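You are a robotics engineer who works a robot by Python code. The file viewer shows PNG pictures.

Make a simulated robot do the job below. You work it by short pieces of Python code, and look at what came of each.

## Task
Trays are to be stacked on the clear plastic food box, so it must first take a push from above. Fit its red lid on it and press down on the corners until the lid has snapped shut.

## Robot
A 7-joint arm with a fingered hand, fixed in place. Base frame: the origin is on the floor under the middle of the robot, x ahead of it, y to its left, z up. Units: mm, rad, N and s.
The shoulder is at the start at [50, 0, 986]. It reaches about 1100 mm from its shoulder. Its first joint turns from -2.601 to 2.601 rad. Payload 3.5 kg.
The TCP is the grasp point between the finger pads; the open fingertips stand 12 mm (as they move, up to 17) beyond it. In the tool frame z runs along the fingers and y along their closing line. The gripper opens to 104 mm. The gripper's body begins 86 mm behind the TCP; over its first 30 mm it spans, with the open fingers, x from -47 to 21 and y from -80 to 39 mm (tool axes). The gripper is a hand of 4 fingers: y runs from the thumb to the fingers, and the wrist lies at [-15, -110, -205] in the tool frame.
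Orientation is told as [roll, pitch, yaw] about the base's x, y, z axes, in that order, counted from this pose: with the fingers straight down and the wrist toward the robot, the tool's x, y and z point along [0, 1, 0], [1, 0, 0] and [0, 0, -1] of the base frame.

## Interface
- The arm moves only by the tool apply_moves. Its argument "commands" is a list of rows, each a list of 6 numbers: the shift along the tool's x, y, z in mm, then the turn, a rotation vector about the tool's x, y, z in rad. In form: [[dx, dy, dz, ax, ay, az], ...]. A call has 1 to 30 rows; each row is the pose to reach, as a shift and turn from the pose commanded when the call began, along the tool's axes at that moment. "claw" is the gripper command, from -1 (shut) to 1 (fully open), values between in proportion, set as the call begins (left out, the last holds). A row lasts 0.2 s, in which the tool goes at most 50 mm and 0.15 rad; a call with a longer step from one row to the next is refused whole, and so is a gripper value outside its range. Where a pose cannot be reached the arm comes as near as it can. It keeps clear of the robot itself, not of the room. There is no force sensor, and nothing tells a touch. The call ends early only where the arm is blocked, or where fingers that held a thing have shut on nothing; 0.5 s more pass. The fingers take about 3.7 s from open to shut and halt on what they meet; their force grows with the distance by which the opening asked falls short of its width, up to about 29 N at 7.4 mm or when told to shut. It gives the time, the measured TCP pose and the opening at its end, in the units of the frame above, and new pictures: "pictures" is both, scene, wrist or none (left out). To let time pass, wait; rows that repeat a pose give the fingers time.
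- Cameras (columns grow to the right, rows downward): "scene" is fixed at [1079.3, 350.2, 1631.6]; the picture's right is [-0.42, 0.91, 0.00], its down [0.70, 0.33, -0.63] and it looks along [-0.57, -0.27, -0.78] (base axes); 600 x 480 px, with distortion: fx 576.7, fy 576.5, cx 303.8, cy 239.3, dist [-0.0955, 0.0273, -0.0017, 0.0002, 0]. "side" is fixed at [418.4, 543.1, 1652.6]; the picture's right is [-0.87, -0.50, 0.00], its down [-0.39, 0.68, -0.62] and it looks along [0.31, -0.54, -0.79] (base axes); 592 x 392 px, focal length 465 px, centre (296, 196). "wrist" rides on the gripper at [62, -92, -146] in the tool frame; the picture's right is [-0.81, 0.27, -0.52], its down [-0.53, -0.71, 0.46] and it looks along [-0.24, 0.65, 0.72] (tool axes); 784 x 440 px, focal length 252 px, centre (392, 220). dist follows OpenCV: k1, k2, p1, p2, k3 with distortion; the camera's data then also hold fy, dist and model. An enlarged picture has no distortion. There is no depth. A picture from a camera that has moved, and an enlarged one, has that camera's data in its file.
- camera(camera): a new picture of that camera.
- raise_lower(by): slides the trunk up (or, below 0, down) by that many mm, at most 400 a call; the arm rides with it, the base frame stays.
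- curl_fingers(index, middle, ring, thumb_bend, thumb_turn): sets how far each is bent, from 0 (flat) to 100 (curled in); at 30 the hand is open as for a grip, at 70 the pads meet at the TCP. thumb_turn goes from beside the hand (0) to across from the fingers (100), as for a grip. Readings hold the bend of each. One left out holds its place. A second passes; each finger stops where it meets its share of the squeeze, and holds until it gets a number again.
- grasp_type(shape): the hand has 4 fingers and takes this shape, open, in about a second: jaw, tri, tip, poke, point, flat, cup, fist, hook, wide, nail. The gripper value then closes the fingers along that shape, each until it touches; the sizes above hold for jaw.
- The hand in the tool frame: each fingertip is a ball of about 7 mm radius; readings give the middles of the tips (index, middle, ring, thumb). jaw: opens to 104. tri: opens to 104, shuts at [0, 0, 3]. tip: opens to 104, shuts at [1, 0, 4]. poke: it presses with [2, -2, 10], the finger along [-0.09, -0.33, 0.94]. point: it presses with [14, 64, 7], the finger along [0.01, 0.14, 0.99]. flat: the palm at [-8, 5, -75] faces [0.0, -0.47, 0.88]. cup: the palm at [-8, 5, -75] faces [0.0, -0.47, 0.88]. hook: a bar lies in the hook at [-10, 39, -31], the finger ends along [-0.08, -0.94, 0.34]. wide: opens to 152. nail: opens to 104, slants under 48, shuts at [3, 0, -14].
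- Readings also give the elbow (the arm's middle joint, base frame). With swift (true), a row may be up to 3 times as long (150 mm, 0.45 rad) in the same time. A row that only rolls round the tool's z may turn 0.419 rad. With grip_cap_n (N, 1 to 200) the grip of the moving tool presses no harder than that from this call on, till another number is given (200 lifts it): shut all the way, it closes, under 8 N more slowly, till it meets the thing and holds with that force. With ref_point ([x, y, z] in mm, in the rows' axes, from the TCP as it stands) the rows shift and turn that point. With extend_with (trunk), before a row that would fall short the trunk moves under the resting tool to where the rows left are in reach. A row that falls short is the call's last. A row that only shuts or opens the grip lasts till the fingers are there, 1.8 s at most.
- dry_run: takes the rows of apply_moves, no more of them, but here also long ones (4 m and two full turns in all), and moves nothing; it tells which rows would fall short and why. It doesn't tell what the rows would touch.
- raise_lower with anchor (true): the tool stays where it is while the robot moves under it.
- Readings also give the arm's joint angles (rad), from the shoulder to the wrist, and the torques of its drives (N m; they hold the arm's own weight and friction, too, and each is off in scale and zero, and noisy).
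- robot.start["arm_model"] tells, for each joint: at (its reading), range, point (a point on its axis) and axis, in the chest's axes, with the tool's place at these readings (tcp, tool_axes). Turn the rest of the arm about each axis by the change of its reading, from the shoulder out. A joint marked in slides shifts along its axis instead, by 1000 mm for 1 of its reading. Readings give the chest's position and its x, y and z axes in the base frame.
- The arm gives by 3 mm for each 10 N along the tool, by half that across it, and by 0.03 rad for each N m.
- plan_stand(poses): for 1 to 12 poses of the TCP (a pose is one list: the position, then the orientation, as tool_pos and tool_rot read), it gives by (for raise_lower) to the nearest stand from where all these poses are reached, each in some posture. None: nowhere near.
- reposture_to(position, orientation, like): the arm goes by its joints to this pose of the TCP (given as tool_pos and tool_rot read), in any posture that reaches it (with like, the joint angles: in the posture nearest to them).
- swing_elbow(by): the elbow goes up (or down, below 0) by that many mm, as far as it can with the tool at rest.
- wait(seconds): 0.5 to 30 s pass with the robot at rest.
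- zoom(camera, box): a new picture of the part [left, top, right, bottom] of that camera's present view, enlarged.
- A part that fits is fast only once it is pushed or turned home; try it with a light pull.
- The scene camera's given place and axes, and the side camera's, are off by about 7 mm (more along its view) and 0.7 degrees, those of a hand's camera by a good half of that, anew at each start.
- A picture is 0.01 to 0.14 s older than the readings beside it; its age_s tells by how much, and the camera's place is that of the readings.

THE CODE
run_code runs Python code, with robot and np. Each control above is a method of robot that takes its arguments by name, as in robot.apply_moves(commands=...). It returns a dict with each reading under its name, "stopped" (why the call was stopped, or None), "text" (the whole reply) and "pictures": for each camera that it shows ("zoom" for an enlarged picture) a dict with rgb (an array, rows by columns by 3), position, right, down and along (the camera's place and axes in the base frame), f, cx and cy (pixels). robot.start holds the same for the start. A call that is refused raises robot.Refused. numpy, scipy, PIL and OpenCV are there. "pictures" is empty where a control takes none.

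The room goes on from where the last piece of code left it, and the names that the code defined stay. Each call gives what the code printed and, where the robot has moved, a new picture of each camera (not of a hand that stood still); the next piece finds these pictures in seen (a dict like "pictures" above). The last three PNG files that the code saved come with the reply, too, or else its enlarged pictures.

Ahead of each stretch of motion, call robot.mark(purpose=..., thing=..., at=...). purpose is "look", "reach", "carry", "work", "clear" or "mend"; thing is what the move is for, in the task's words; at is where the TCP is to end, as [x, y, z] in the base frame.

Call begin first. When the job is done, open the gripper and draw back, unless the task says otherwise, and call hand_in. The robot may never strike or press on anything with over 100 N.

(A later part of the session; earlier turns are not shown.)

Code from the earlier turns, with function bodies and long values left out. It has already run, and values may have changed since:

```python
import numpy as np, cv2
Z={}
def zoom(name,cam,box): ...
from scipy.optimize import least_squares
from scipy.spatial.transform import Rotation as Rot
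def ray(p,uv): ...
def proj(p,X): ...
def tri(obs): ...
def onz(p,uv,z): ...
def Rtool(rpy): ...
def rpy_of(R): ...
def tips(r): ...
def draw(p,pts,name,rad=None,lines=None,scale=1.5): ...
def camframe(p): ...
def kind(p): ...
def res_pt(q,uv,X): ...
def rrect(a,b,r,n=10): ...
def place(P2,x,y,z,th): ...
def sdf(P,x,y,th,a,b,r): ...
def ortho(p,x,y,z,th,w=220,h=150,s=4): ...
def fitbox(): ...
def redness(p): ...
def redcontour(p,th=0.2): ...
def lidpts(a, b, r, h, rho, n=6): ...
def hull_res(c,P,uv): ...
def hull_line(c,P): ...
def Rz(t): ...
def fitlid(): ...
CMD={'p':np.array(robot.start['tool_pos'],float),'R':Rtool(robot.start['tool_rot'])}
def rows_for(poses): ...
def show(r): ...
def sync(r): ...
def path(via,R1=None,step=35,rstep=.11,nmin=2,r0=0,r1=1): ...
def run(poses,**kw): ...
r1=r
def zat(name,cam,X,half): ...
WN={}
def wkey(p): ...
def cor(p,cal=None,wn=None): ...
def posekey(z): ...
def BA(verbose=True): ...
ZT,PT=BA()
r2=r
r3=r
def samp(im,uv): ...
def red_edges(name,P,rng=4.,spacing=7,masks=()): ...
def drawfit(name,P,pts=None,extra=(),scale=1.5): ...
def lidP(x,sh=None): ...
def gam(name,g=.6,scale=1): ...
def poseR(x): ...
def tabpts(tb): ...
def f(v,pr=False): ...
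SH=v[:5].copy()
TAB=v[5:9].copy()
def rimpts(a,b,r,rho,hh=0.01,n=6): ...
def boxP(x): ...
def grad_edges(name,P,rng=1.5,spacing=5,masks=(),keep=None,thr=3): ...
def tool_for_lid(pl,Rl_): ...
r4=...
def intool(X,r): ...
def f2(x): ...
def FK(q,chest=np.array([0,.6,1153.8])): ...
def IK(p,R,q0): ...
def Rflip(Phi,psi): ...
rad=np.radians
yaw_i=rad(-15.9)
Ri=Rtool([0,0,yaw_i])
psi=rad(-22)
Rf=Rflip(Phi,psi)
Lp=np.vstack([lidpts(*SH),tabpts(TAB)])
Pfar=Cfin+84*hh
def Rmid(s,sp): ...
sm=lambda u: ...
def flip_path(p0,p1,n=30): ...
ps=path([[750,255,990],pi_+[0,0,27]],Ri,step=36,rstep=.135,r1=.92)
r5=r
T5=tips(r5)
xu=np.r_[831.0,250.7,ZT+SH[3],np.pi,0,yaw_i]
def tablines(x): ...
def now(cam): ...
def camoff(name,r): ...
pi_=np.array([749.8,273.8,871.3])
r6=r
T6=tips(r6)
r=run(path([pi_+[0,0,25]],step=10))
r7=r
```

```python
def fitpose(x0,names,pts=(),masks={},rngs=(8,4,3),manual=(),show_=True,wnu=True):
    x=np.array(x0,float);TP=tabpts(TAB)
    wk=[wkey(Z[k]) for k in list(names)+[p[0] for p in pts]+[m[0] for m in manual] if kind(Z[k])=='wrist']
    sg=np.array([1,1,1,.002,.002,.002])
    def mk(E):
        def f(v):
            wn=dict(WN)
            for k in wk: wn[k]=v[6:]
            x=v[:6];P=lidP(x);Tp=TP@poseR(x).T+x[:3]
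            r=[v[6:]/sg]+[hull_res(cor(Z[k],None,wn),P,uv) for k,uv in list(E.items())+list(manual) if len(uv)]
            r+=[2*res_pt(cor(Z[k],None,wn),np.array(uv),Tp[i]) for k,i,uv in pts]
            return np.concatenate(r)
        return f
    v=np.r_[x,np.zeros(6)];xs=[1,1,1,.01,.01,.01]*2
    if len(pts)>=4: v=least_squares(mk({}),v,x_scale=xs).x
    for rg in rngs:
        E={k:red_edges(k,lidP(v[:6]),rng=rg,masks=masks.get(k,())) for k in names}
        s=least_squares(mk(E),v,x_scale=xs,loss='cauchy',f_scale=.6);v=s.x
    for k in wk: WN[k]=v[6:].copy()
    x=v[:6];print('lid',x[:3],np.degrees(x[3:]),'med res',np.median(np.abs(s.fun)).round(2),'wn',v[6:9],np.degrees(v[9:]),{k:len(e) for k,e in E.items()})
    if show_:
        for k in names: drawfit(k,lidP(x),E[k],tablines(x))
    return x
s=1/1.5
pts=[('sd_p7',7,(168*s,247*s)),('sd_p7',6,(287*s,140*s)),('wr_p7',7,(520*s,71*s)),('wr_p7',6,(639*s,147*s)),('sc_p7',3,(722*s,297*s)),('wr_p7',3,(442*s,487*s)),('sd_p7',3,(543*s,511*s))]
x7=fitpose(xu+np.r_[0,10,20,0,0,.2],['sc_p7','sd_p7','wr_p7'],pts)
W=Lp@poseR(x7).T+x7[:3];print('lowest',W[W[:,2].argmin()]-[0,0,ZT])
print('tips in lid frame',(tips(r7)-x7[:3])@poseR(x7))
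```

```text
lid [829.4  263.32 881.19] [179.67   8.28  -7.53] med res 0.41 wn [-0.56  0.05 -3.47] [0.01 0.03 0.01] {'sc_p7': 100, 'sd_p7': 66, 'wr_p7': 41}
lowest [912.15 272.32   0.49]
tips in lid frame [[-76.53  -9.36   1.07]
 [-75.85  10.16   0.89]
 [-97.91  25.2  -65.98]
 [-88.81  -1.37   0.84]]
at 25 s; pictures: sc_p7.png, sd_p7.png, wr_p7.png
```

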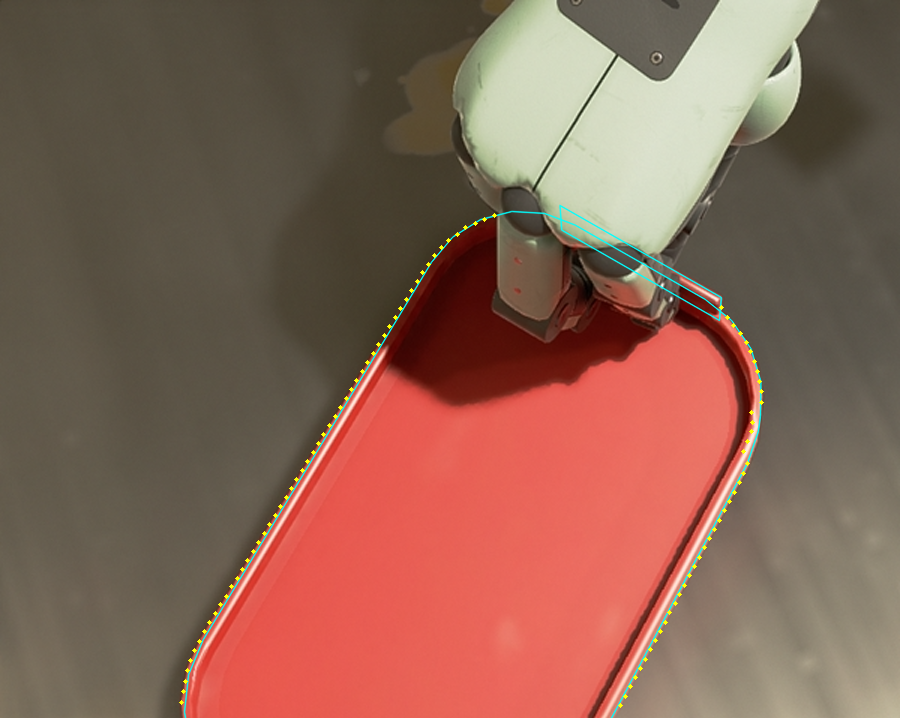

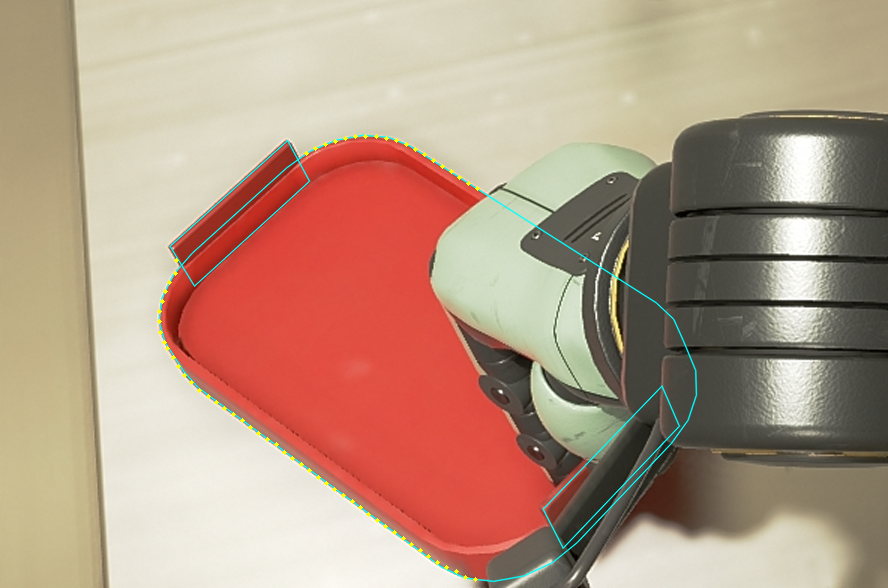

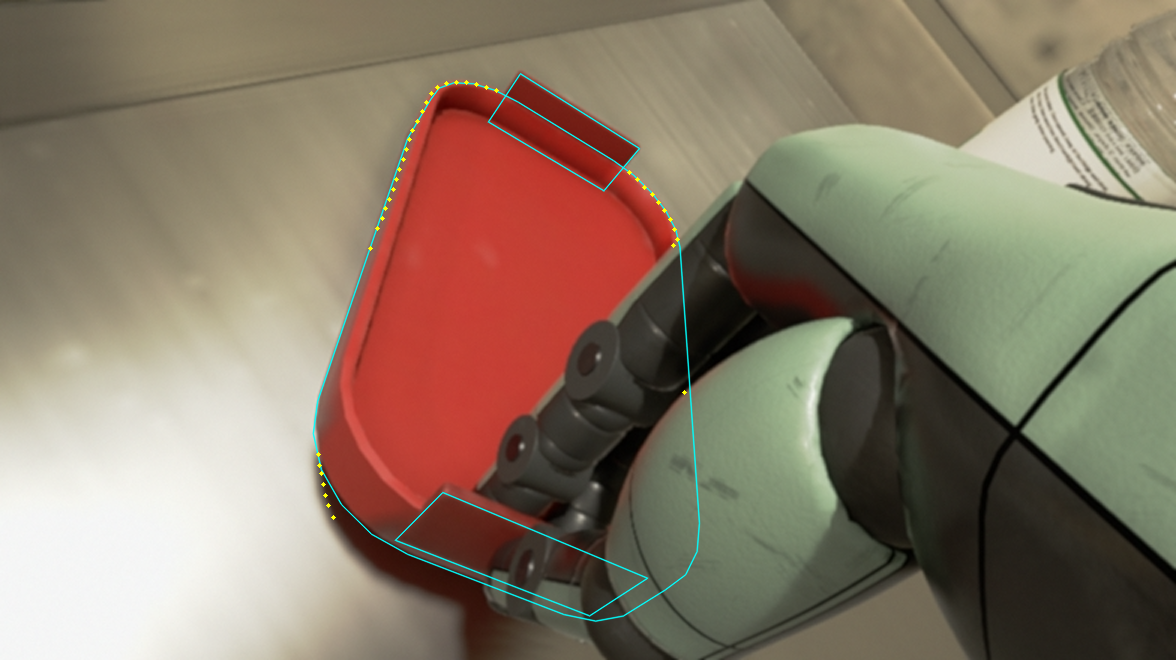

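```python
R7=Rtool(r7['tool_rot']);p7=np.array([750.3,273.4,895.6])
Lt_p=R7.T@(x7[:3]-p7);Lt_R=R7.T@poseR(x7);LT=Lp@Lt_R.T+Lt_p
# wanted lid attitude: top up, far end (local +x) down by 46 deg, heading psi
RLf=Rz(psi)@Rot.from_euler('y',rad(46)).as_matrix();Rf2=RLf@Lt_R.T
dR=Rot.from_matrix(Rf.T@Rf2).as_rotvec();print(np.degrees(dR))
pf2=Pfar-Rf2@(Lt_R@[84.2,0,-8.95]+Lt_p);print(pf2)
FP=[];p0=CMD['p'].copy();N=30
for k in range(1,N+1):
    u=k/N;s=.75*u+.25*sm(u);sp=.45*s+.55*sm((u-.3)/.7)
    R=Rmid(s,sp)@Rot.from_rotvec(dR*sm(u)).as_matrix()
    p=p0+(pf2-p0)*sm(u)+np.array([-22,-22,0])*np.sin(np.pi*u)**2
    p[2]=ZT+16*min(1,u/.12)-(LT@R.T)[:,2].min()
    FP.append([p,R])
zs=np.array([p[2] for p,_ in FP]);zs=np.convolve(np.r_[p0[2],zs,zs[-1]],[.25,.5,.25],'valid')
for (p,R),z in zip(FP,zs):p[2]=z
q=np.array(r7['joint angles']);Rprev=CMD['R']
for p,R in FP:
    q=IK(p,R,q);W=LT@R.T+p
    print(p.round(),q,'low',round(W[:,2].min()-ZT),'x+y',round((W[:,0]+W[:,1]).max()),'wrist',(p+R@[-15,-110,-205]).round(),round(Rot.from_matrix(Rprev.T@R).magnitude(),3),'xz',R[2,0].round(2));Rprev=R
d=robot.dry_run(commands=rows_for(FP));print(d['text'])
```

```text
[-4.07  0.66  8.54]
[750.75 290.22 975.88]
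[750. 274. 901.] [-0.46  1.5   0.13  0.13 -0.5  -1.04  0.82] low 5 x+y 1209 wrist [ 639.  293. 1105.] 0.081 xz -0.05
[749. 273. 906.] [-0.47  1.5   0.13  0.13 -0.51 -1.04  0.74] low 9 x+y 1214 wrist [ 637.  296. 1110.] 0.085 xz -0.1
[748. 272. 913.] [-0.47  1.51  0.13  0.13 -0.53 -1.04  0.66] low 13 x+y 1218 wrist [ 635.  299. 1115.] 0.089 xz -0.16
[746. 271. 919.] [-0.48  1.52  0.13  0.13 -0.54 -1.04  0.58] low 15 x+y 1220 wrist [ 632.  302. 1119.] 0.092 xz -0.22
[744. 270. 923.] [-0.49  1.52  0.13  0.13 -0.56 -1.04  0.5 ] low 16 x+y 1222 wrist [ 628.  306. 1122.] 0.096 xz -0.28
[742. 268. 928.] [-0.5   1.52  0.13  0.13 -0.58 -1.04  0.42] low 16 x+y 1224 wrist [ 623.  309. 1124.] 0.099 xz -0.35
[740. 266. 933.] [-0.5   1.53  0.12  0.12 -0.6  -1.03  0.33] low 16 x+y 1224 wrist [ 618.  312. 1126.] 0.101 xz -0.41
[738. 265. 938.] [-0.51  1.53  0.12  0.12 -0.62 -1.03  0.25] low 16 x+y 1222 wrist [ 613.  315. 1128.] 0.104 xz -0.47
[736. 263. 944.] [-0.52  1.53  0.12  0.12 -0.65 -1.03  0.16] low 16 x+y 1219 wrist [ 607.  318. 1130.] 0.106 xz -0.53
[734. 262. 950.] [-0.53  1.54  0.12  0.12 -0.67 -1.02  0.07] low 16 x+y 1215 wrist [ 600.  322. 1132.] 0.108 xz -0.59
[732. 260. 956.] [-0.54  1.54  0.12  0.12 -0.71 -1.01 -0.01] low 16 x+y 1210 wrist [ 593.  325. 1132.] 0.111 xz -0.65
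[730. 260. 962.] [-0.55  1.53  0.11  0.11 -0.75 -1.   -0.08] low 16 x+y 1210 wrist [ 584.  329. 1130.] 0.114 xz -0.71
[729. 259. 968.] [-0.57  1.53  0.11  0.11 -0.8  -0.98 -0.15] low 16 x+y 1210 wrist [ 575.  334. 1127.] 0.116 xz -0.76
[728. 259. 973.] [-0.58  1.52  0.11  0.11 -0.86 -0.96 -0.22] low 16 x+y 1210 wrist [ 567.  338. 1122.] 0.118 xz -0.81
[728. 260. 979.] [-0.59  1.51  0.11  0.11 -0.92 -0.95 -0.28] low 16 x+y 1209 wrist [ 559.  342. 1116.] 0.12 xz -0.85
[729. 261. 984.] [-0.61  1.5   0.11  0.11 -0.99 -0.93 -0.33] low 16 x+y 1208 wrist [ 551.  347. 1108.] 0.121 xz -0.87
[729. 263. 988.] [-0.62  1.48  0.1   0.1  -1.06 -0.92 -0.38] low 16 x+y 1207 wrist [ 544.  351. 1099.] 0.122 xz -0.89
[731. 265. 992.] [-0.63  1.46  0.1   0.1  -1.14 -0.91 -0.43] low 16 x+y 1206 wrist [ 539.  355. 1089.] 0.122 xz -0.89
[732. 267. 995.] [-0.64  1.45  0.1   0.1  -1.21 -0.9  -0.48] low 16 x+y 1206 wrist [ 535.  359. 1078.] 0.121 xz -0.88
[734. 269. 999.] [-0.65  1.43  0.1   0.1  -1.29 -0.9  -0.53] low 16 x+y 1205 wrist [ 532.  363. 1067.] 0.12 xz -0.85
[ 736.  272. 1001.] [-0.65  1.41  0.11  0.11 -1.36 -0.9  -0.57] low 16 x+y 1204 wrist [ 530.  367. 1055.] 0.119 xz -0.81
[ 738.  275. 1003.] [-0.66  1.39  0.11  0.11 -1.43 -0.9  -0.62] low 16 x+y 1203 wrist [ 529.  370. 1042.] 0.117 xz -0.76
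[ 741.  278. 1004.] [-0.66  1.37  0.11  0.11 -1.5  -0.91 -0.67] low 16 x+y 1202 wrist [ 529.  372. 1030.] 0.114 xz -0.69
[ 743.  281. 1004.] [-0.66  1.35  0.11  0.11 -1.56 -0.92 -0.72] low 16 x+y 1199 wrist [ 530.  374. 1019.] 0.111 xz -0.62
[ 745.  284. 1004.] [-0.66  1.33  0.11  0.11 -1.61 -0.93 -0.78] low 16 x+y 1196 wrist [ 531.  376. 1007.] 0.107 xz -0.54
[ 747.  286. 1003.] [-0.66  1.32  0.12  0.12 -1.66 -0.94 -0.84] low 16 x+y 1192 wrist [533. 377. 996.] 0.103 xz -0.46
[ 749.  288. 1001.] [-0.66  1.3   0.12  0.12 -1.7  -0.95 -0.9 ] low 16 x+y 1187 wrist [534. 378. 986.] 0.098 xz -0.37
[750. 289. 998.] [-0.66  1.29  0.12  0.12 -1.73 -0.97 -0.96] low 16 x+y 1181 wrist [535. 378. 976.] 0.093 xz -0.29
[751. 290. 995.] [-0.66  1.28  0.12  0.12 -1.75 -0.98 -1.02] low 16 x+y 1173 wrist [536. 377. 968.] 0.088 xz -0.2
[751. 290. 993.] [-0.66  1.27  0.12  0.12 -1.76 -0.99 -1.09] low 17 x+y 1165 wrist [536. 377. 962.] 0.082 xz -0.12
every row is in reach
fingertips at the last pose, as now bent (base frame): [[753.0, 279.0, 992.0], [760.0, 297.0, 992.0], [707.0, 334.0, 962.0], [748.0, 290.0, 1001.0]]
at 25 s; pictures: scene, wrist, side
```

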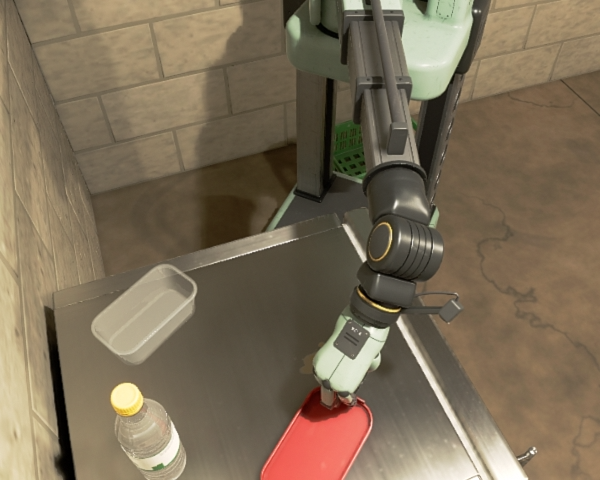

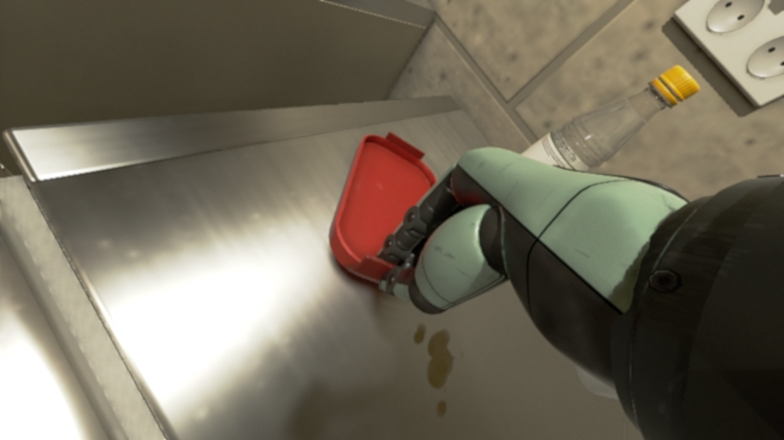

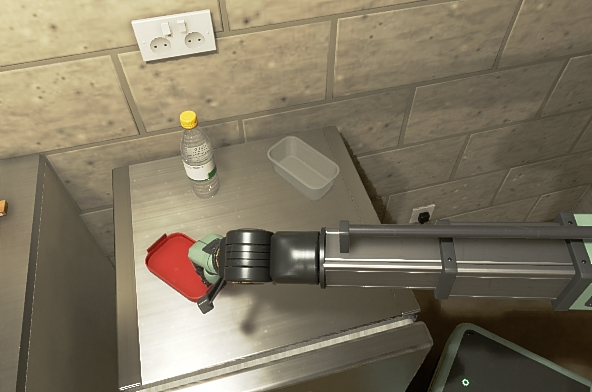

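```python
robot.mark(purpose='mend',thing='red lid',at=[float(v) for v in pf2])
r=run(FP);r8=r
```

```text
t 31.3 stopped None pos [750.7, 289.7, 993.2] rot [-2.94, 0.926, -0.142] w 0.0 | cmd [750.75 290.22 992.71] [-2.9329, 0.9282, -0.133]
  bend [71.0, 71.0, 100.0, 68.0, 100.0] tips [[8.5, 2.2, 4.4], [-13.4, 3.0, 1.5], [-25.9, -4.9, -65.7], [-2.9, -10.2, 2.4]]
  q [-0.658, 1.269, 0.122, 0.122, -1.759, -0.988, -1.096] tau [0.9, 20.48, -8.72, -9.57, -1.24, -0.68, -0.48] chest [0.8, 0.7, 1154.6]
at 31 s; pictures: scene, wrist, side
```

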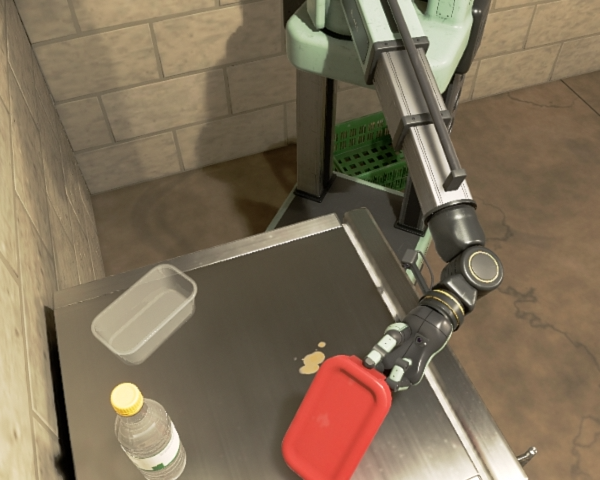

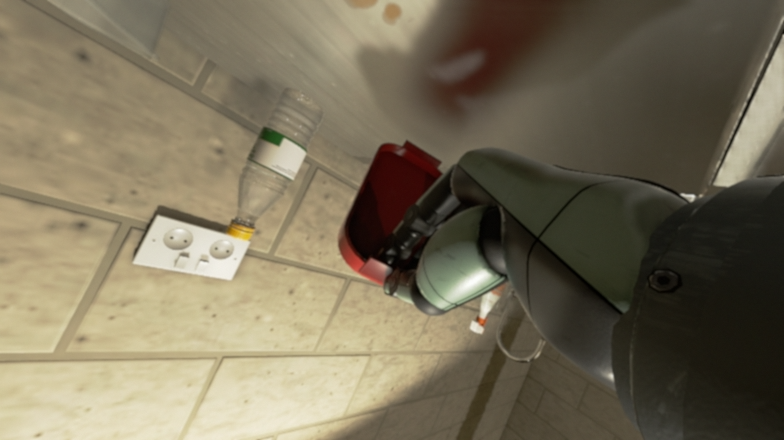

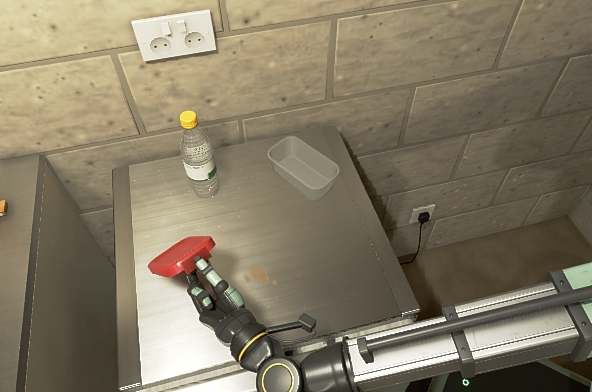

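```python
R8=Rtool(r8['tool_rot']);p8=np.array(r8['tool_pos'])
def x_from(p,R):
    a=Rot.from_matrix(R).as_euler('xyz');return np.r_[p,a]
x8=x_from(p8+R8@Lt_p,R8@Lt_R)
zoom('wr_p8','wrist',[235,110,585,307]);zat('sc_p8','scene',x8[:3],90);zat('sd_p8','side',p8,60)
for k in('sc_p8','sd_p8','wr_p8'):gam(k,.8,1.5)
```

```text
wr_p8 (440, 784, 3) {'position': array([566.6, 284.8, 972.1]), 'right': array([ 0.02,  0.9 , -0.43]), 'down': array([0.08, 0.42, 0.9 ]), 'along': array([ 1.  , -0.05, -0.06]), 'f': 561.9, 'cx': 351.8, 'cy': 245.7, 'age_s': 0.102}
at 31 s; pictures: sc_p8.png, sd_p8.png, wr_p8.png
```

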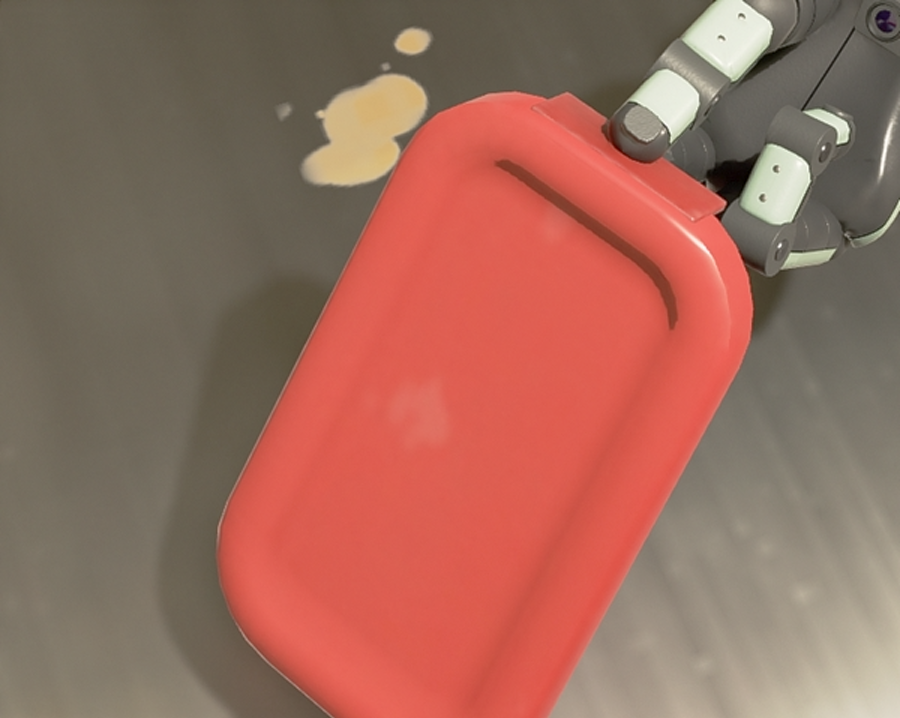

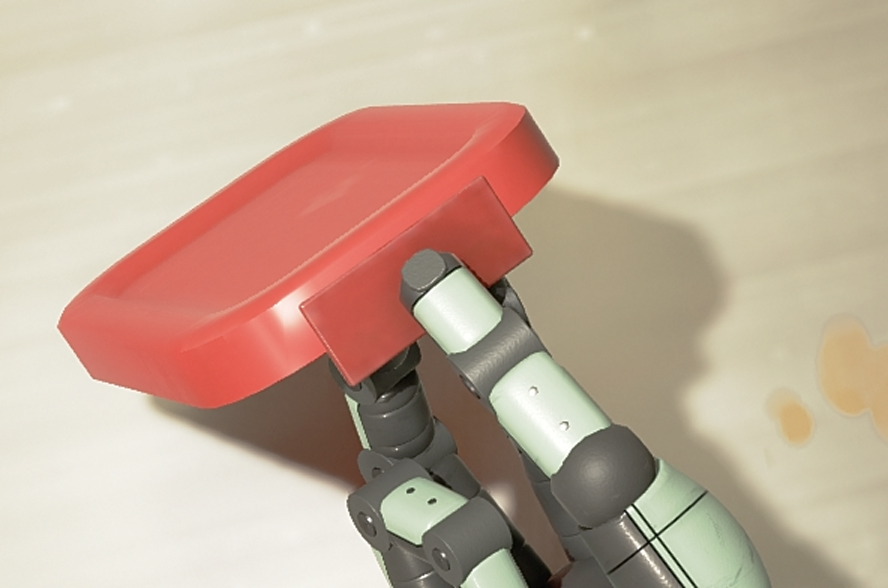

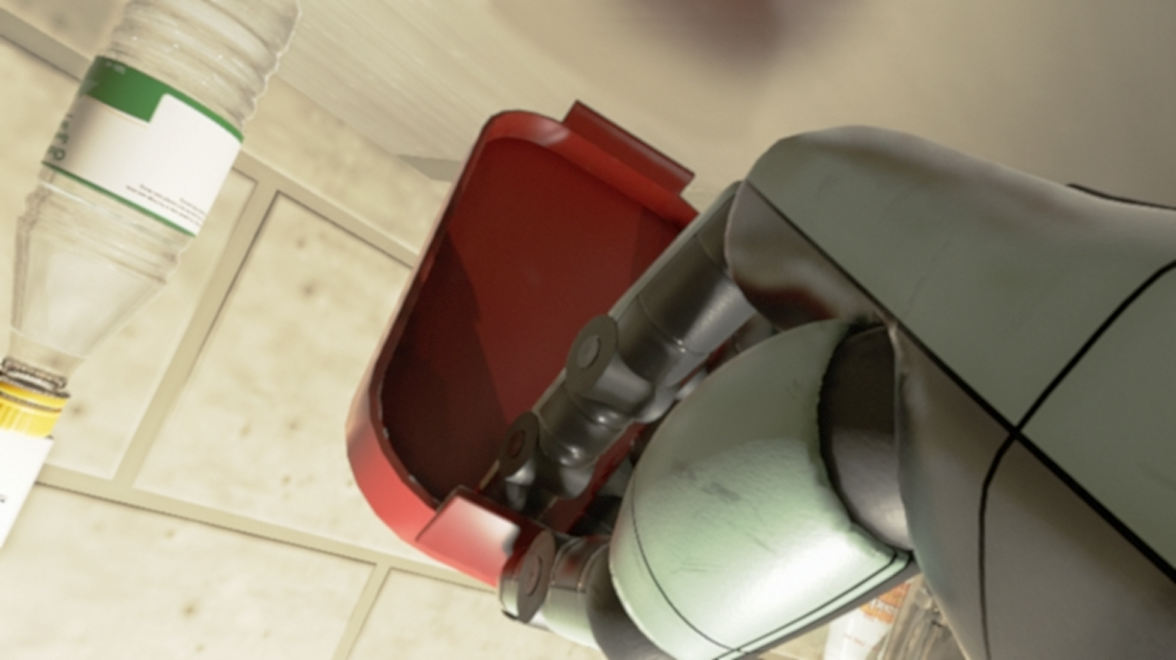

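```python
s=1/1.5
pts=[('sd_p8',0,(300*s,306*s)),('sd_p8',1,(482*s,177*s)),('sd_p8',2,(348*s,388*s)),('sd_p8',3,(533*s,254*s)),
     ('sc_p8',0,(694*s,220*s)),('sc_p8',1,(534*s,107*s)),('sc_p8',2,(726*s,204*s)),('sc_p8',3,(567*s,93*s)),
     ('wr_p8',7,(577*s,100*s)),('wr_p8',6,(695*s,174*s)),('wr_p8',1,(415*s,543*s)),('wr_p8',3,(456*s,492*s))]
x8=fitpose(x8,['sc_p8','sd_p8','wr_p8'],pts,rngs=(4,3),masks={'sd_p8':[(190,130,380,280)],'sc_p8':[(345,50,490,150)]})
W=Lp@poseR(x8).T+x8[:3];print('lowest',W[W[:,2].argmin()]-[0,0,ZT])
print('tips in lid frame',(tips(r8)-x8[:3])@poseR(x8))
print(tabpts(TAB)@poseR(x8).T+x8[:3])
```

```text
lid [809.12 279.79 938.8 ] [  3.45  46.64 -12.8 ] med res 0.23 wn [-2.34 -4.65 -5.05] [ 2.03  0.01 -0.  ] {'sc_p8': 125, 'sd_p8': 88, 'wr_p8': 27}
lowest [852.86 245.41  17.63]
tips in lid frame [[-77.18 -12.32  -2.05]
 [-77.45   9.75  -3.24]
 [-93.68  27.01 -67.84]
 [-90.1   -1.33  -1.67]]
[[ 767.68  313.44 1009.48]
 [ 754.79  266.38 1007.46]
 [ 752.94  318.09  994.94]
 [ 740.06  271.04  992.92]
 [ 880.48  287.81  886.96]
 [ 867.6   240.76  884.95]
 [ 865.74  292.47  872.42]
 [ 852.86  245.41  870.41]]
at 31 s; pictures: sc_p8.png, sd_p8.png, wr_p8.png
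```

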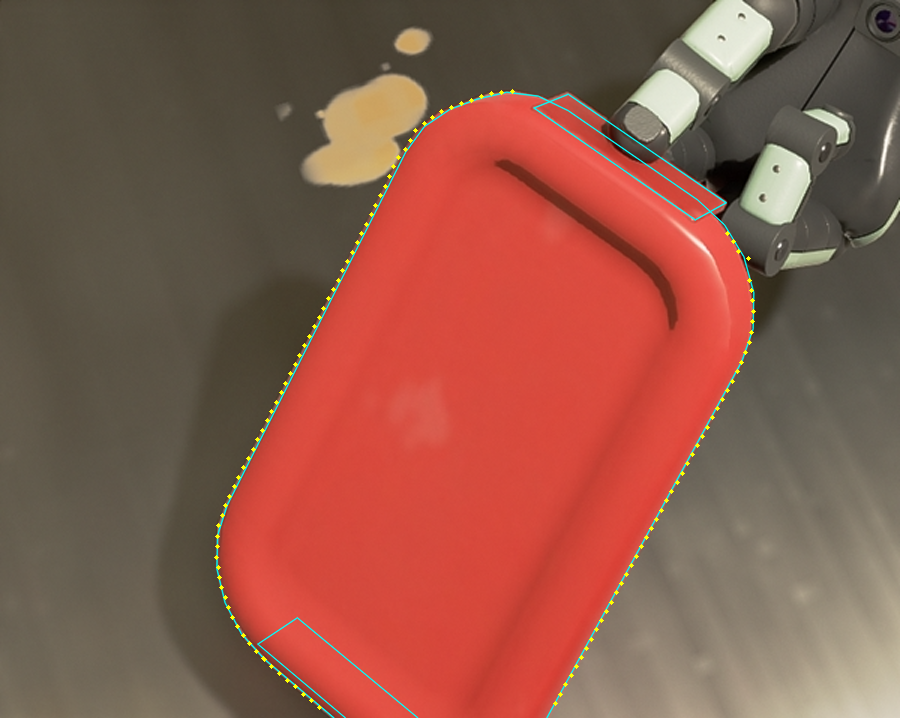

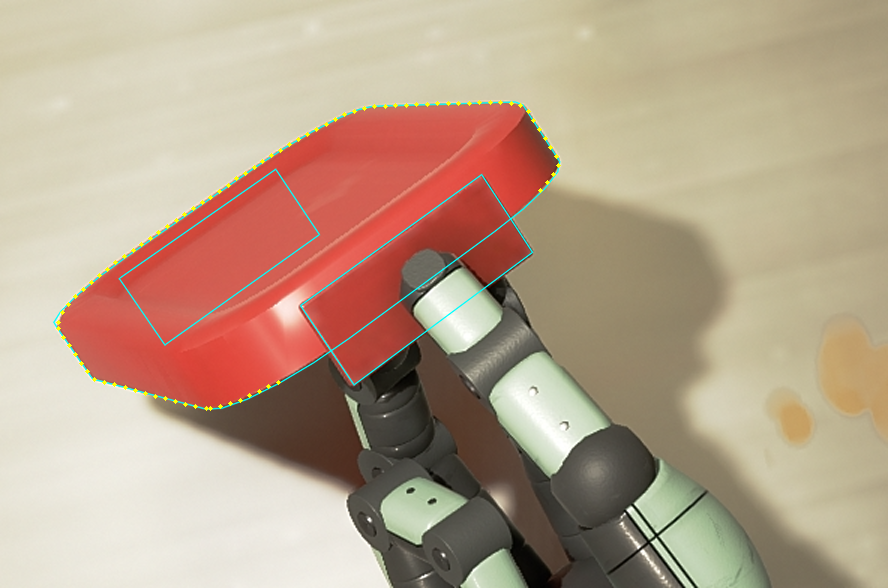

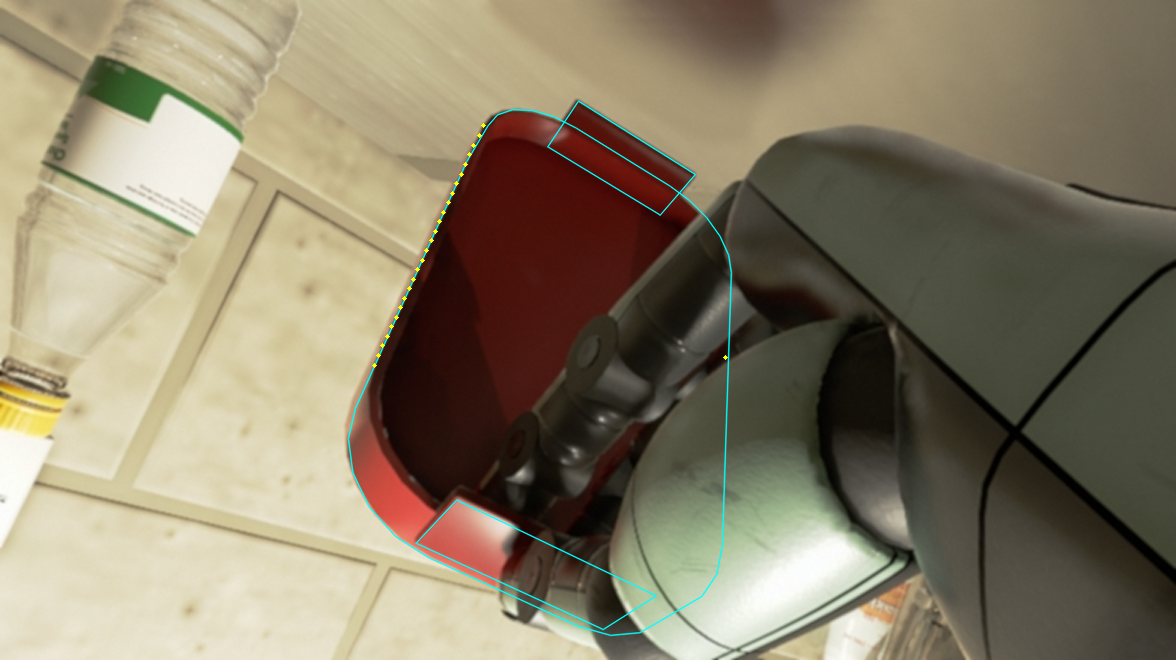

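```python
for n,a,b in(('iDIP',(538,452),(514,447)),('iPIP',(502,394),(590,357))):
    X,e=tri([(cor(Z['sd_p7']),np.array(a)/1.5),(cor(Z['wr_p7']),np.array(b)/1.5)]);print(n,intool(X,r7),e)
def on_toolx(name,uv,r,x):
    o,d=ray(cor(Z[name]),uv);R=Rtool(r['tool_rot']);o=R.T@(o-r['tool_pos']);d=R.T@d;return o+d*(x-o[0])/d[0]
print('mPIP closed',on_toolx('sd_h4',(408/2,482/2),r4,-2),'iPIP',on_toolx('sd_h4',(505/2,513/2),r4,15),'iDIP',on_toolx('sd_h4',(540/2,567/2),r4,13.5),'tIP',on_toolx('sd_h4',(711/2,410/2),r4,8.7))
print('pose3 mPIP',on_toolx('sd_l3',(196/1.5,272/1.5),r3,-2),'mDIP',on_toolx('sd_l3',(218/1.5,316/1.5),r3,-3.5),'iPIP',on_toolx('sd_l3',(260/1.5,321/1.5),r3,15),'iDIP',on_toolx('sd_l3',(261/1.5,357/1.5),r3,13.5))
psi2=rad(-15);h2=np.array([np.cos(psi2),np.sin(psi2),0]);up=np.array([0,0,1.])
Ft=np.array([-2.5,2.6,3.])
RL9=Rz(psi2)@Rot.from_euler('y',rad(46)).as_matrix();dRw=RL9@poseR(x8).T
Pnow=x8[:3]+poseR(x8)@[84.2,0,-8.95];P9=np.array([852.,266,ZT+.3])
R9=dRw@CMD['R'];p9=P9+dRw@(CMD['p']-Pnow);print('set down',p9,np.degrees(Rot.from_matrix(dRw).as_rotvec()))
F9=p9+R9@Ft;d=F9-P9;print('F',d@h2,d[2],d@np.cross(up,h2))
Phi9=np.arctan2(-R9[2,1],-R9[2,2]);Rres=Rot.from_matrix(Rflip(Phi9,psi2).T@R9).as_rotvec();print(np.degrees(Phi9),np.degrees(Rres))
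HB=np.array([[-11,40,-24,10.5],[-11,18,-5,9],[7,14,-6,9],[7,26,-28,10],[8.5,2.2,4.4,8.5],[-11,28,-72,14],[-11,5,-115,22],[-15,-110,-205,56]])
def lower_path(Phi_end=rad(17),N=19):
    out=[];Lr=np.hypot(d@h2,d[2]);lat=d@np.cross(up,h2)
    for k in range(1,N+1):
        u=k/N;s=.7*u+.3*sm(u);Ph=Phi9+(Phi_end-Phi9)*s
        R=Rflip(Ph,psi2)@Rot.from_rotvec(Rres*(1-sm(u*1.6))).as_matrix()
        hz=np.interp(np.degrees(Ph),[15,30,50,70,90,105,118,np.degrees(Phi9)],[14,16,28,42,58,78,104,d[2]])
        F=P9-h2*np.sqrt(Lr**2-hz**2)+up*hz+np.cross(up,h2)*lat
        out.append((F-R@Ft,R))
    return out
LP=lower_path();q=np.array(r8['joint angles'])
for p,R in [(p9,R9)]+LP:
    q=IK(p,R,q);print(p.round(),q,((HB[:,:3]@R.T+p)[:,2]-HB[:,3]-ZT).round())
print(robot.dry_run(commands=rows_for([(p9,R9)]+LP+[(LP[-1][0]-25*h2,LP[-1][1])]))['text'])
```

```text
iDIP [ 16.5    3.99 -15.72] [0.6, 0.6]
iPIP [ 17.7   11.95 -40.06] [0.5, 0.5]
mPIP closed [ -2.    36.46 -31.58] iPIP [ 15.    25.94 -30.24] iDIP [13.5  18.68 -6.52] tIP [  8.7  -27.51 -15.15]
pose3 mPIP [ -2.    60.95 -42.94] mDIP [ -3.5   61.72 -13.45] iPIP [ 15.    45.41 -35.86] iDIP [ 13.5   50.4  -12.89]
set down [743.25 291.91 973.22] [-2.47 -0.05  0.29]
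F -107.71114009136969 120.08621948997109 -0.7345083230243836
126.99467380224245 [0.08 4.37 2.7 ]
[743. 292. 973.] [-0.67  1.23  0.12  0.12 -1.8  -1.   -1.08] [ 65.  95.  96.  72. 112.  42.  26.  30.]
[736. 294. 966.] [-0.68  1.24  0.12  0.12 -1.7  -0.98 -1.15] [ 57.  87.  89.  66. 104.  38.  26.  40.]
[728. 296. 958.] [-0.69  1.26  0.11  0.11 -1.59 -0.97 -1.22] [49. 78. 80. 58. 96. 33. 26. 51.]
[720. 298. 947.] [-0.7   1.27  0.11  0.11 -1.47 -0.95 -1.31] [39. 68. 70. 50. 85. 28. 25. 62.]
[713. 300. 937.] [-0.7   1.29  0.11  0.11 -1.34 -0.94 -1.41] [29. 57. 59. 40. 74. 23. 24. 74.]
[709. 301. 928.] [-0.7   1.31  0.1   0.1  -1.2  -0.94 -1.53] [21. 48. 51. 34. 65. 20. 26. 88.]
[705. 302. 920.] [-0.69  1.33  0.1   0.1  -1.05 -0.94 -1.65] [ 15.  40.  43.  29.  57.  19.  31. 104.]
[702. 303. 913.] [-0.68  1.36  0.1   0.1  -0.89 -0.96 -1.78] [ 10.  33.  37.  24.  49.  20.  36. 119.]
[701. 303. 908.] [-0.66  1.39  0.11  0.11 -0.74 -1.   -1.91] [  8.  29.  33.  23.  43.  23.  44. 137.]
[700. 303. 903.] [-0.64  1.42  0.11  0.11 -0.6  -1.05 -2.02] [  7.  25.  29.  22.  38.  27.  52. 152.]
[699. 304. 898.] [-0.62  1.44  0.11  0.11 -0.47 -1.12 -2.12] [  6.  21.  25.  21.  33.  31.  60. 166.]
[698. 304. 893.] [-0.59  1.46  0.12  0.12 -0.35 -1.19 -2.2 ] [  6.  18.  22.  21.  28.  35.  68. 178.]
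[697. 304. 889.] [-0.56  1.48  0.13  0.13 -0.25 -1.27 -2.27] [  6.  15.  19.  20.  23.  40.  75. 187.]
[697. 304. 884.] [-0.54  1.49  0.13  0.13 -0.16 -1.35 -2.32] [  7.  12.  16.  20.  19.  44.  81. 193.]
[697. 304. 881.] [-0.51  1.5   0.14  0.14 -0.07 -1.43 -2.36] [  8.  10.  14.  21.  15.  48.  87. 197.]
[697. 304. 877.] [-0.49  1.5   0.15  0.15 -0.   -1.5  -2.39] [  9.   9.  12.  21.  11.  51.  91. 198.]
[697. 304. 874.] [-0.47  1.5   0.16  0.16  0.06 -1.58 -2.41] [ 10.   7.  10.  21.   8.  54.  95. 197.]
[697. 304. 872.] [-0.45  1.5   0.17  0.17  0.12 -1.65 -2.43] [ 13.   7.  10.  23.   6.  58.  99. 196.]
[697. 304. 872.] [-0.43  1.5   0.17  0.17  0.17 -1.71 -2.44] [ 16.   8.  10.  26.   5.  62. 102. 194.]
[698. 304. 871.] [-0.42  1.5   0.18  0.18  0.22 -1.77 -2.45] [ 19.   9.  11.  27.   5.  65. 105. 190.]
every row is in reach
fingertips at the last pose, as now bent (base frame): [[671.0, 302.0, 866.0], [676.0, 323.0, 867.0], [667.0, 339.0, 934.0], [685.0, 310.0, 872.0]]
at 31 s; pictures: scene, wrist, side
```

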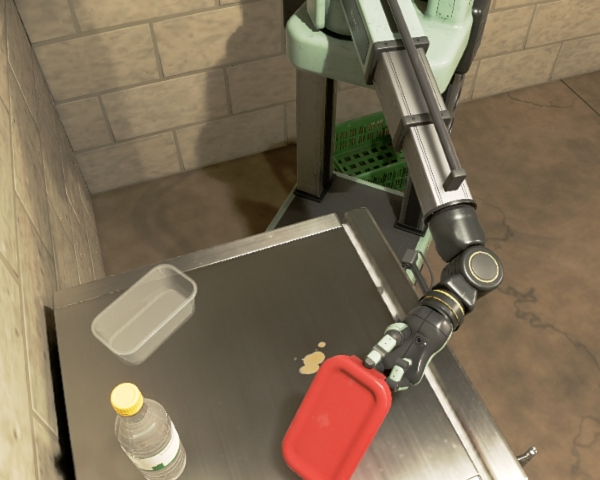

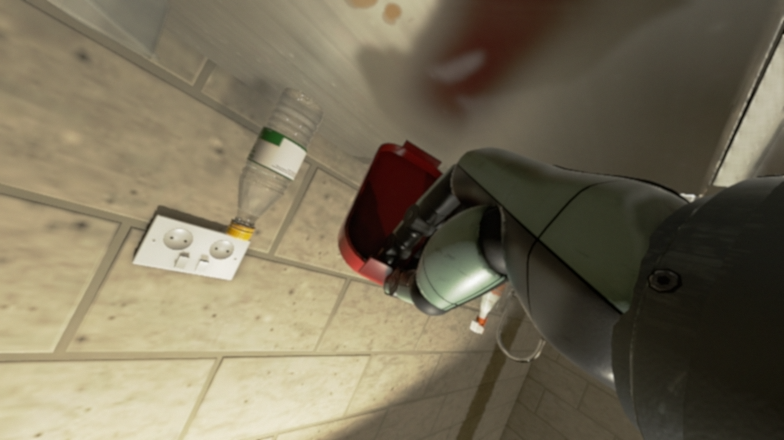

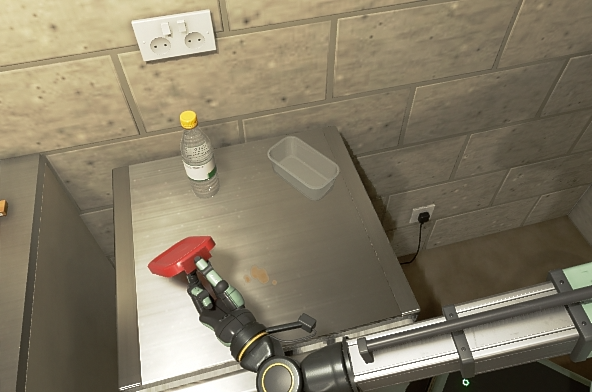

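```python
robot.mark(purpose='mend',thing='red lid',at=[float(v) for v in LP[-1][0]])
r=run(path([p9],R9,step=10))
r=robot.curl_fingers(thumb_bend=0);show(r);r9=r
```

```text
t 32.6 stopped None pos [742.3, 292.1, 973.6] rot [-3.005, 0.921, -0.186] w 0.0 | cmd [743.25 291.91 973.22] [-3.0033, 0.9205, -0.184]
  bend [71.0, 71.0, 100.0, 68.0, 100.0] tips [[7.7, 2.3, 3.9], [-13.4, 3.0, 1.5], [-25.9, -4.9, -65.7], [-2.9, -10.2, 2.4]]
  q [-0.665, 1.232, 0.122, 0.122, -1.796, -1.0, -1.084] tau [1.18, 19.77, -9.97, -10.49, -1.14, -0.65, -0.43] chest [0.8, 0.7, 1154.6]
t 33.8 stopped None pos [742.2, 292.0, 973.6] rot [-3.003, 0.921, -0.186] w 58.0 | cmd [743.25 291.91 973.22] [-3.0033, 0.9205, -0.184]
  bend [71.0, 71.0, 100.0, 6.0, 100.0] tips [[6.8, -2.1, 3.1], [-13.3, 3.6, 2.3], [-25.9, -4.9, -65.7], [-12.6, -71.9, -5.7]]
  q [-0.665, 1.232, 0.122, 0.122, -1.796, -1.0, -1.082] tau [1.24, 20.29, -9.4, -10.0, -1.14, -0.68, -0.46] chest [0.8, 0.7, 1154.6]
at 34 s; pictures: scene, wrist, side
```

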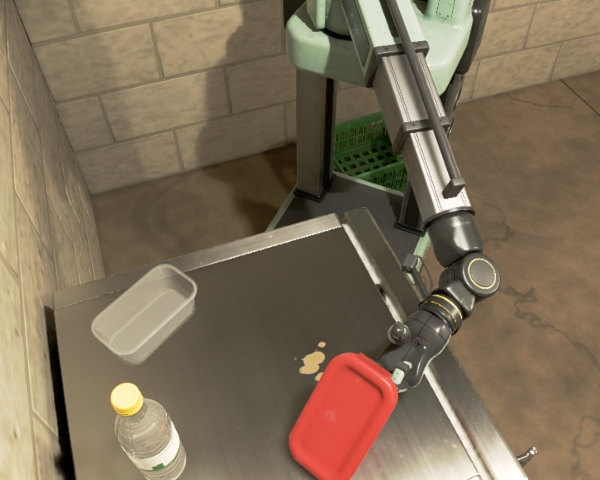

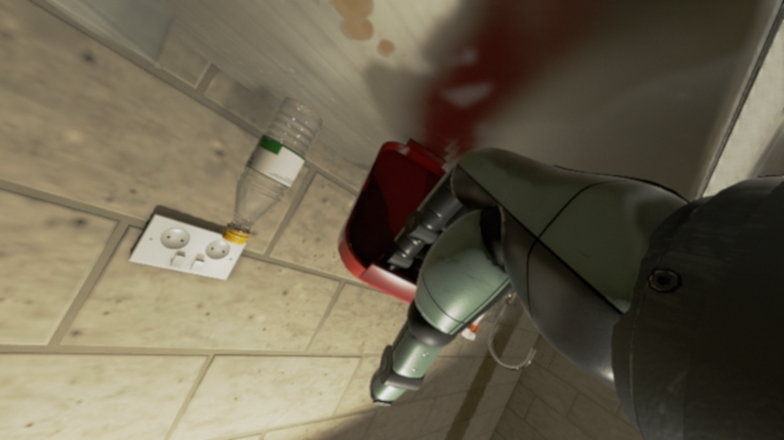

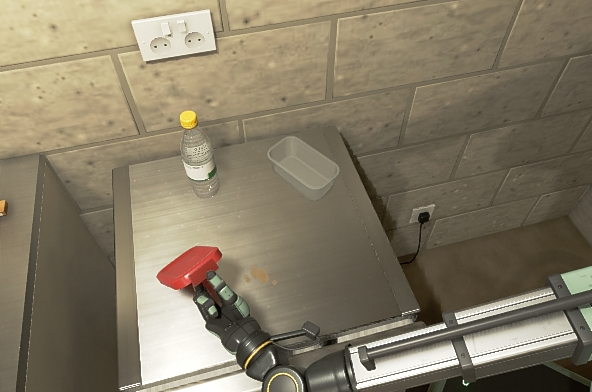

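```python
LP=lower_path(Phi_end=rad(24),N=18)
LP=[(p-h2*20*sm((k+1-12)/6),R) for k,(p,R) in enumerate(LP)]
print(min(((HB[:,:3]@R.T+p)[:,2]-HB[:,3]-ZT).min() for p,R in LP))
r=run(LP);r10=r
zoom('sd_p10','side',[150,225,300,340])
```

```text
5.844544495692389
t 37.9 stopped None pos [678.4, 310.1, 872.1] rot [0.003, 0.421, 2.882] w 61.6 | cmd [677.84 309.32 872.07] [0.0, 0.4189, 2.8798]
  bend [71.0, 71.0, 100.0, 0.0, 100.0] tips [[6.8, -2.1, 3.1], [-13.3, 3.6, 2.3], [-25.9, -4.9, -65.7], [-12.9, -74.7, -8.0]]
  q [-0.457, 1.503, 0.162, 0.162, 0.147, -1.674, -2.423] tau [1.63, 22.47, 0.59, -2.55, 0.01, -0.51, -0.41] chest [1.0, 0.6, 1154.6]
sd_p10 (392, 592, 3) {'position': array([ 418.4,  543.1, 1652.6]), 'right': array([-0.87, -0.5 ,  0.  ]), 'down': array([-0.39,  0.68, -0.62]), 'along': array([ 0.31, -0.54, -0.79]), 'f': 1584.7, 'cx': 538.0, 'cy': -98.9, 'age_s': 0.112}
at 38 s; pictures: scene, wrist, side, sd_p10.png
```

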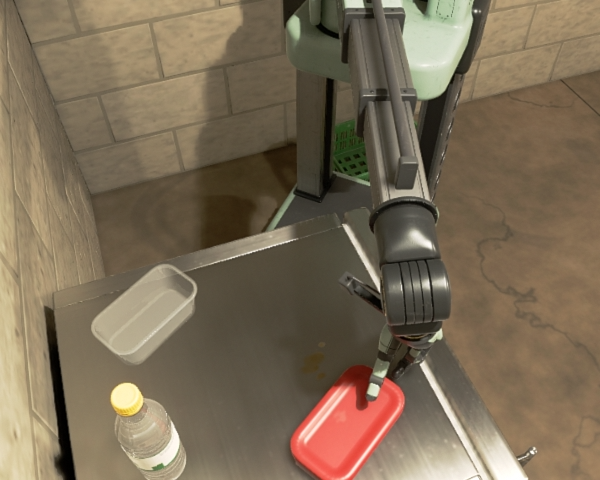

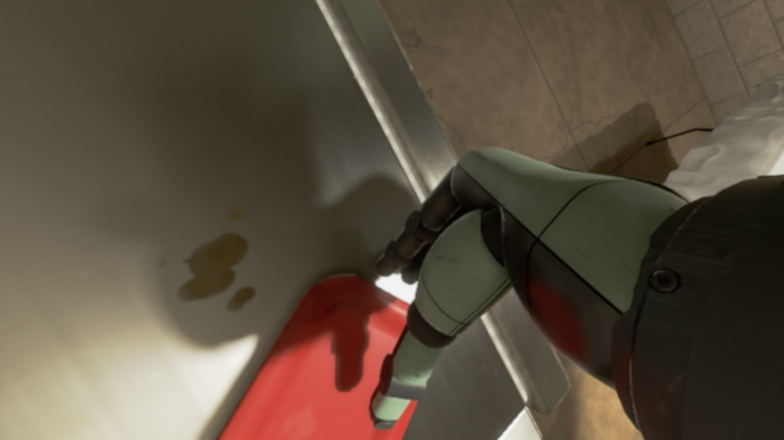

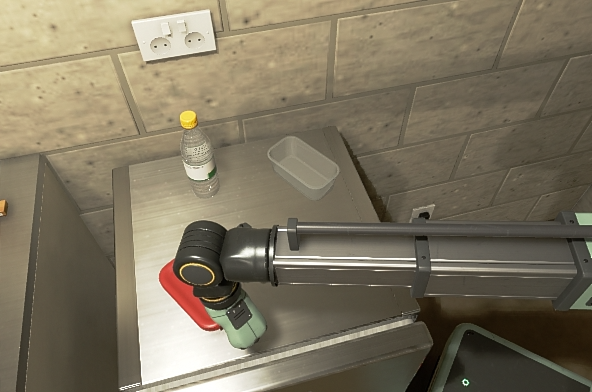

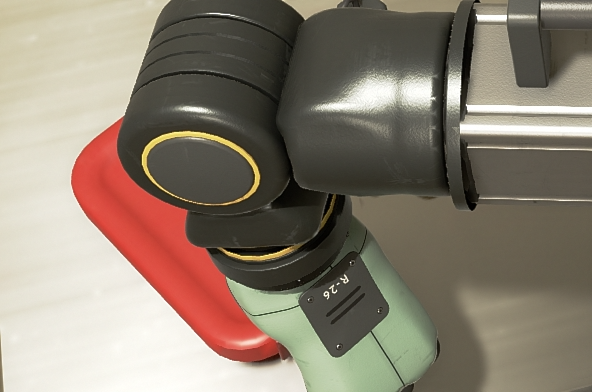

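```python
zat('sc_p10','scene',np.array([772,288,868.]),85)
x10=fitpose(np.r_[772,288,861,0,0,psi2],['sc_p10','sd_p10'],rngs=(12,6,3),masks={'sd_p10':[(120,0,592,280),(225,280,592,392)]})
yawL=x10[5];Rg=Rtool([0,0,yawL+np.pi/2])@Rot.from_rotvec([-rad(2),0,0]).as_matrix()
print('thumb',Rg@[0,-60,1],'middle',Rg@[-11,55,4.3])
```

```text
lid [776.63 287.33 863.16] [  0.09   3.96 -15.19] med res 0.43 wn [ 0.  0. -0.] [ 0. -0.  0.] {'sc_p10': 147, 'sd_p10': 41}
thumb [-15.7  -57.83  -3.09] middle [25.06 50.31 -2.38]
at 38 s; pictures: sc_p10.png, sd_p10.png
```

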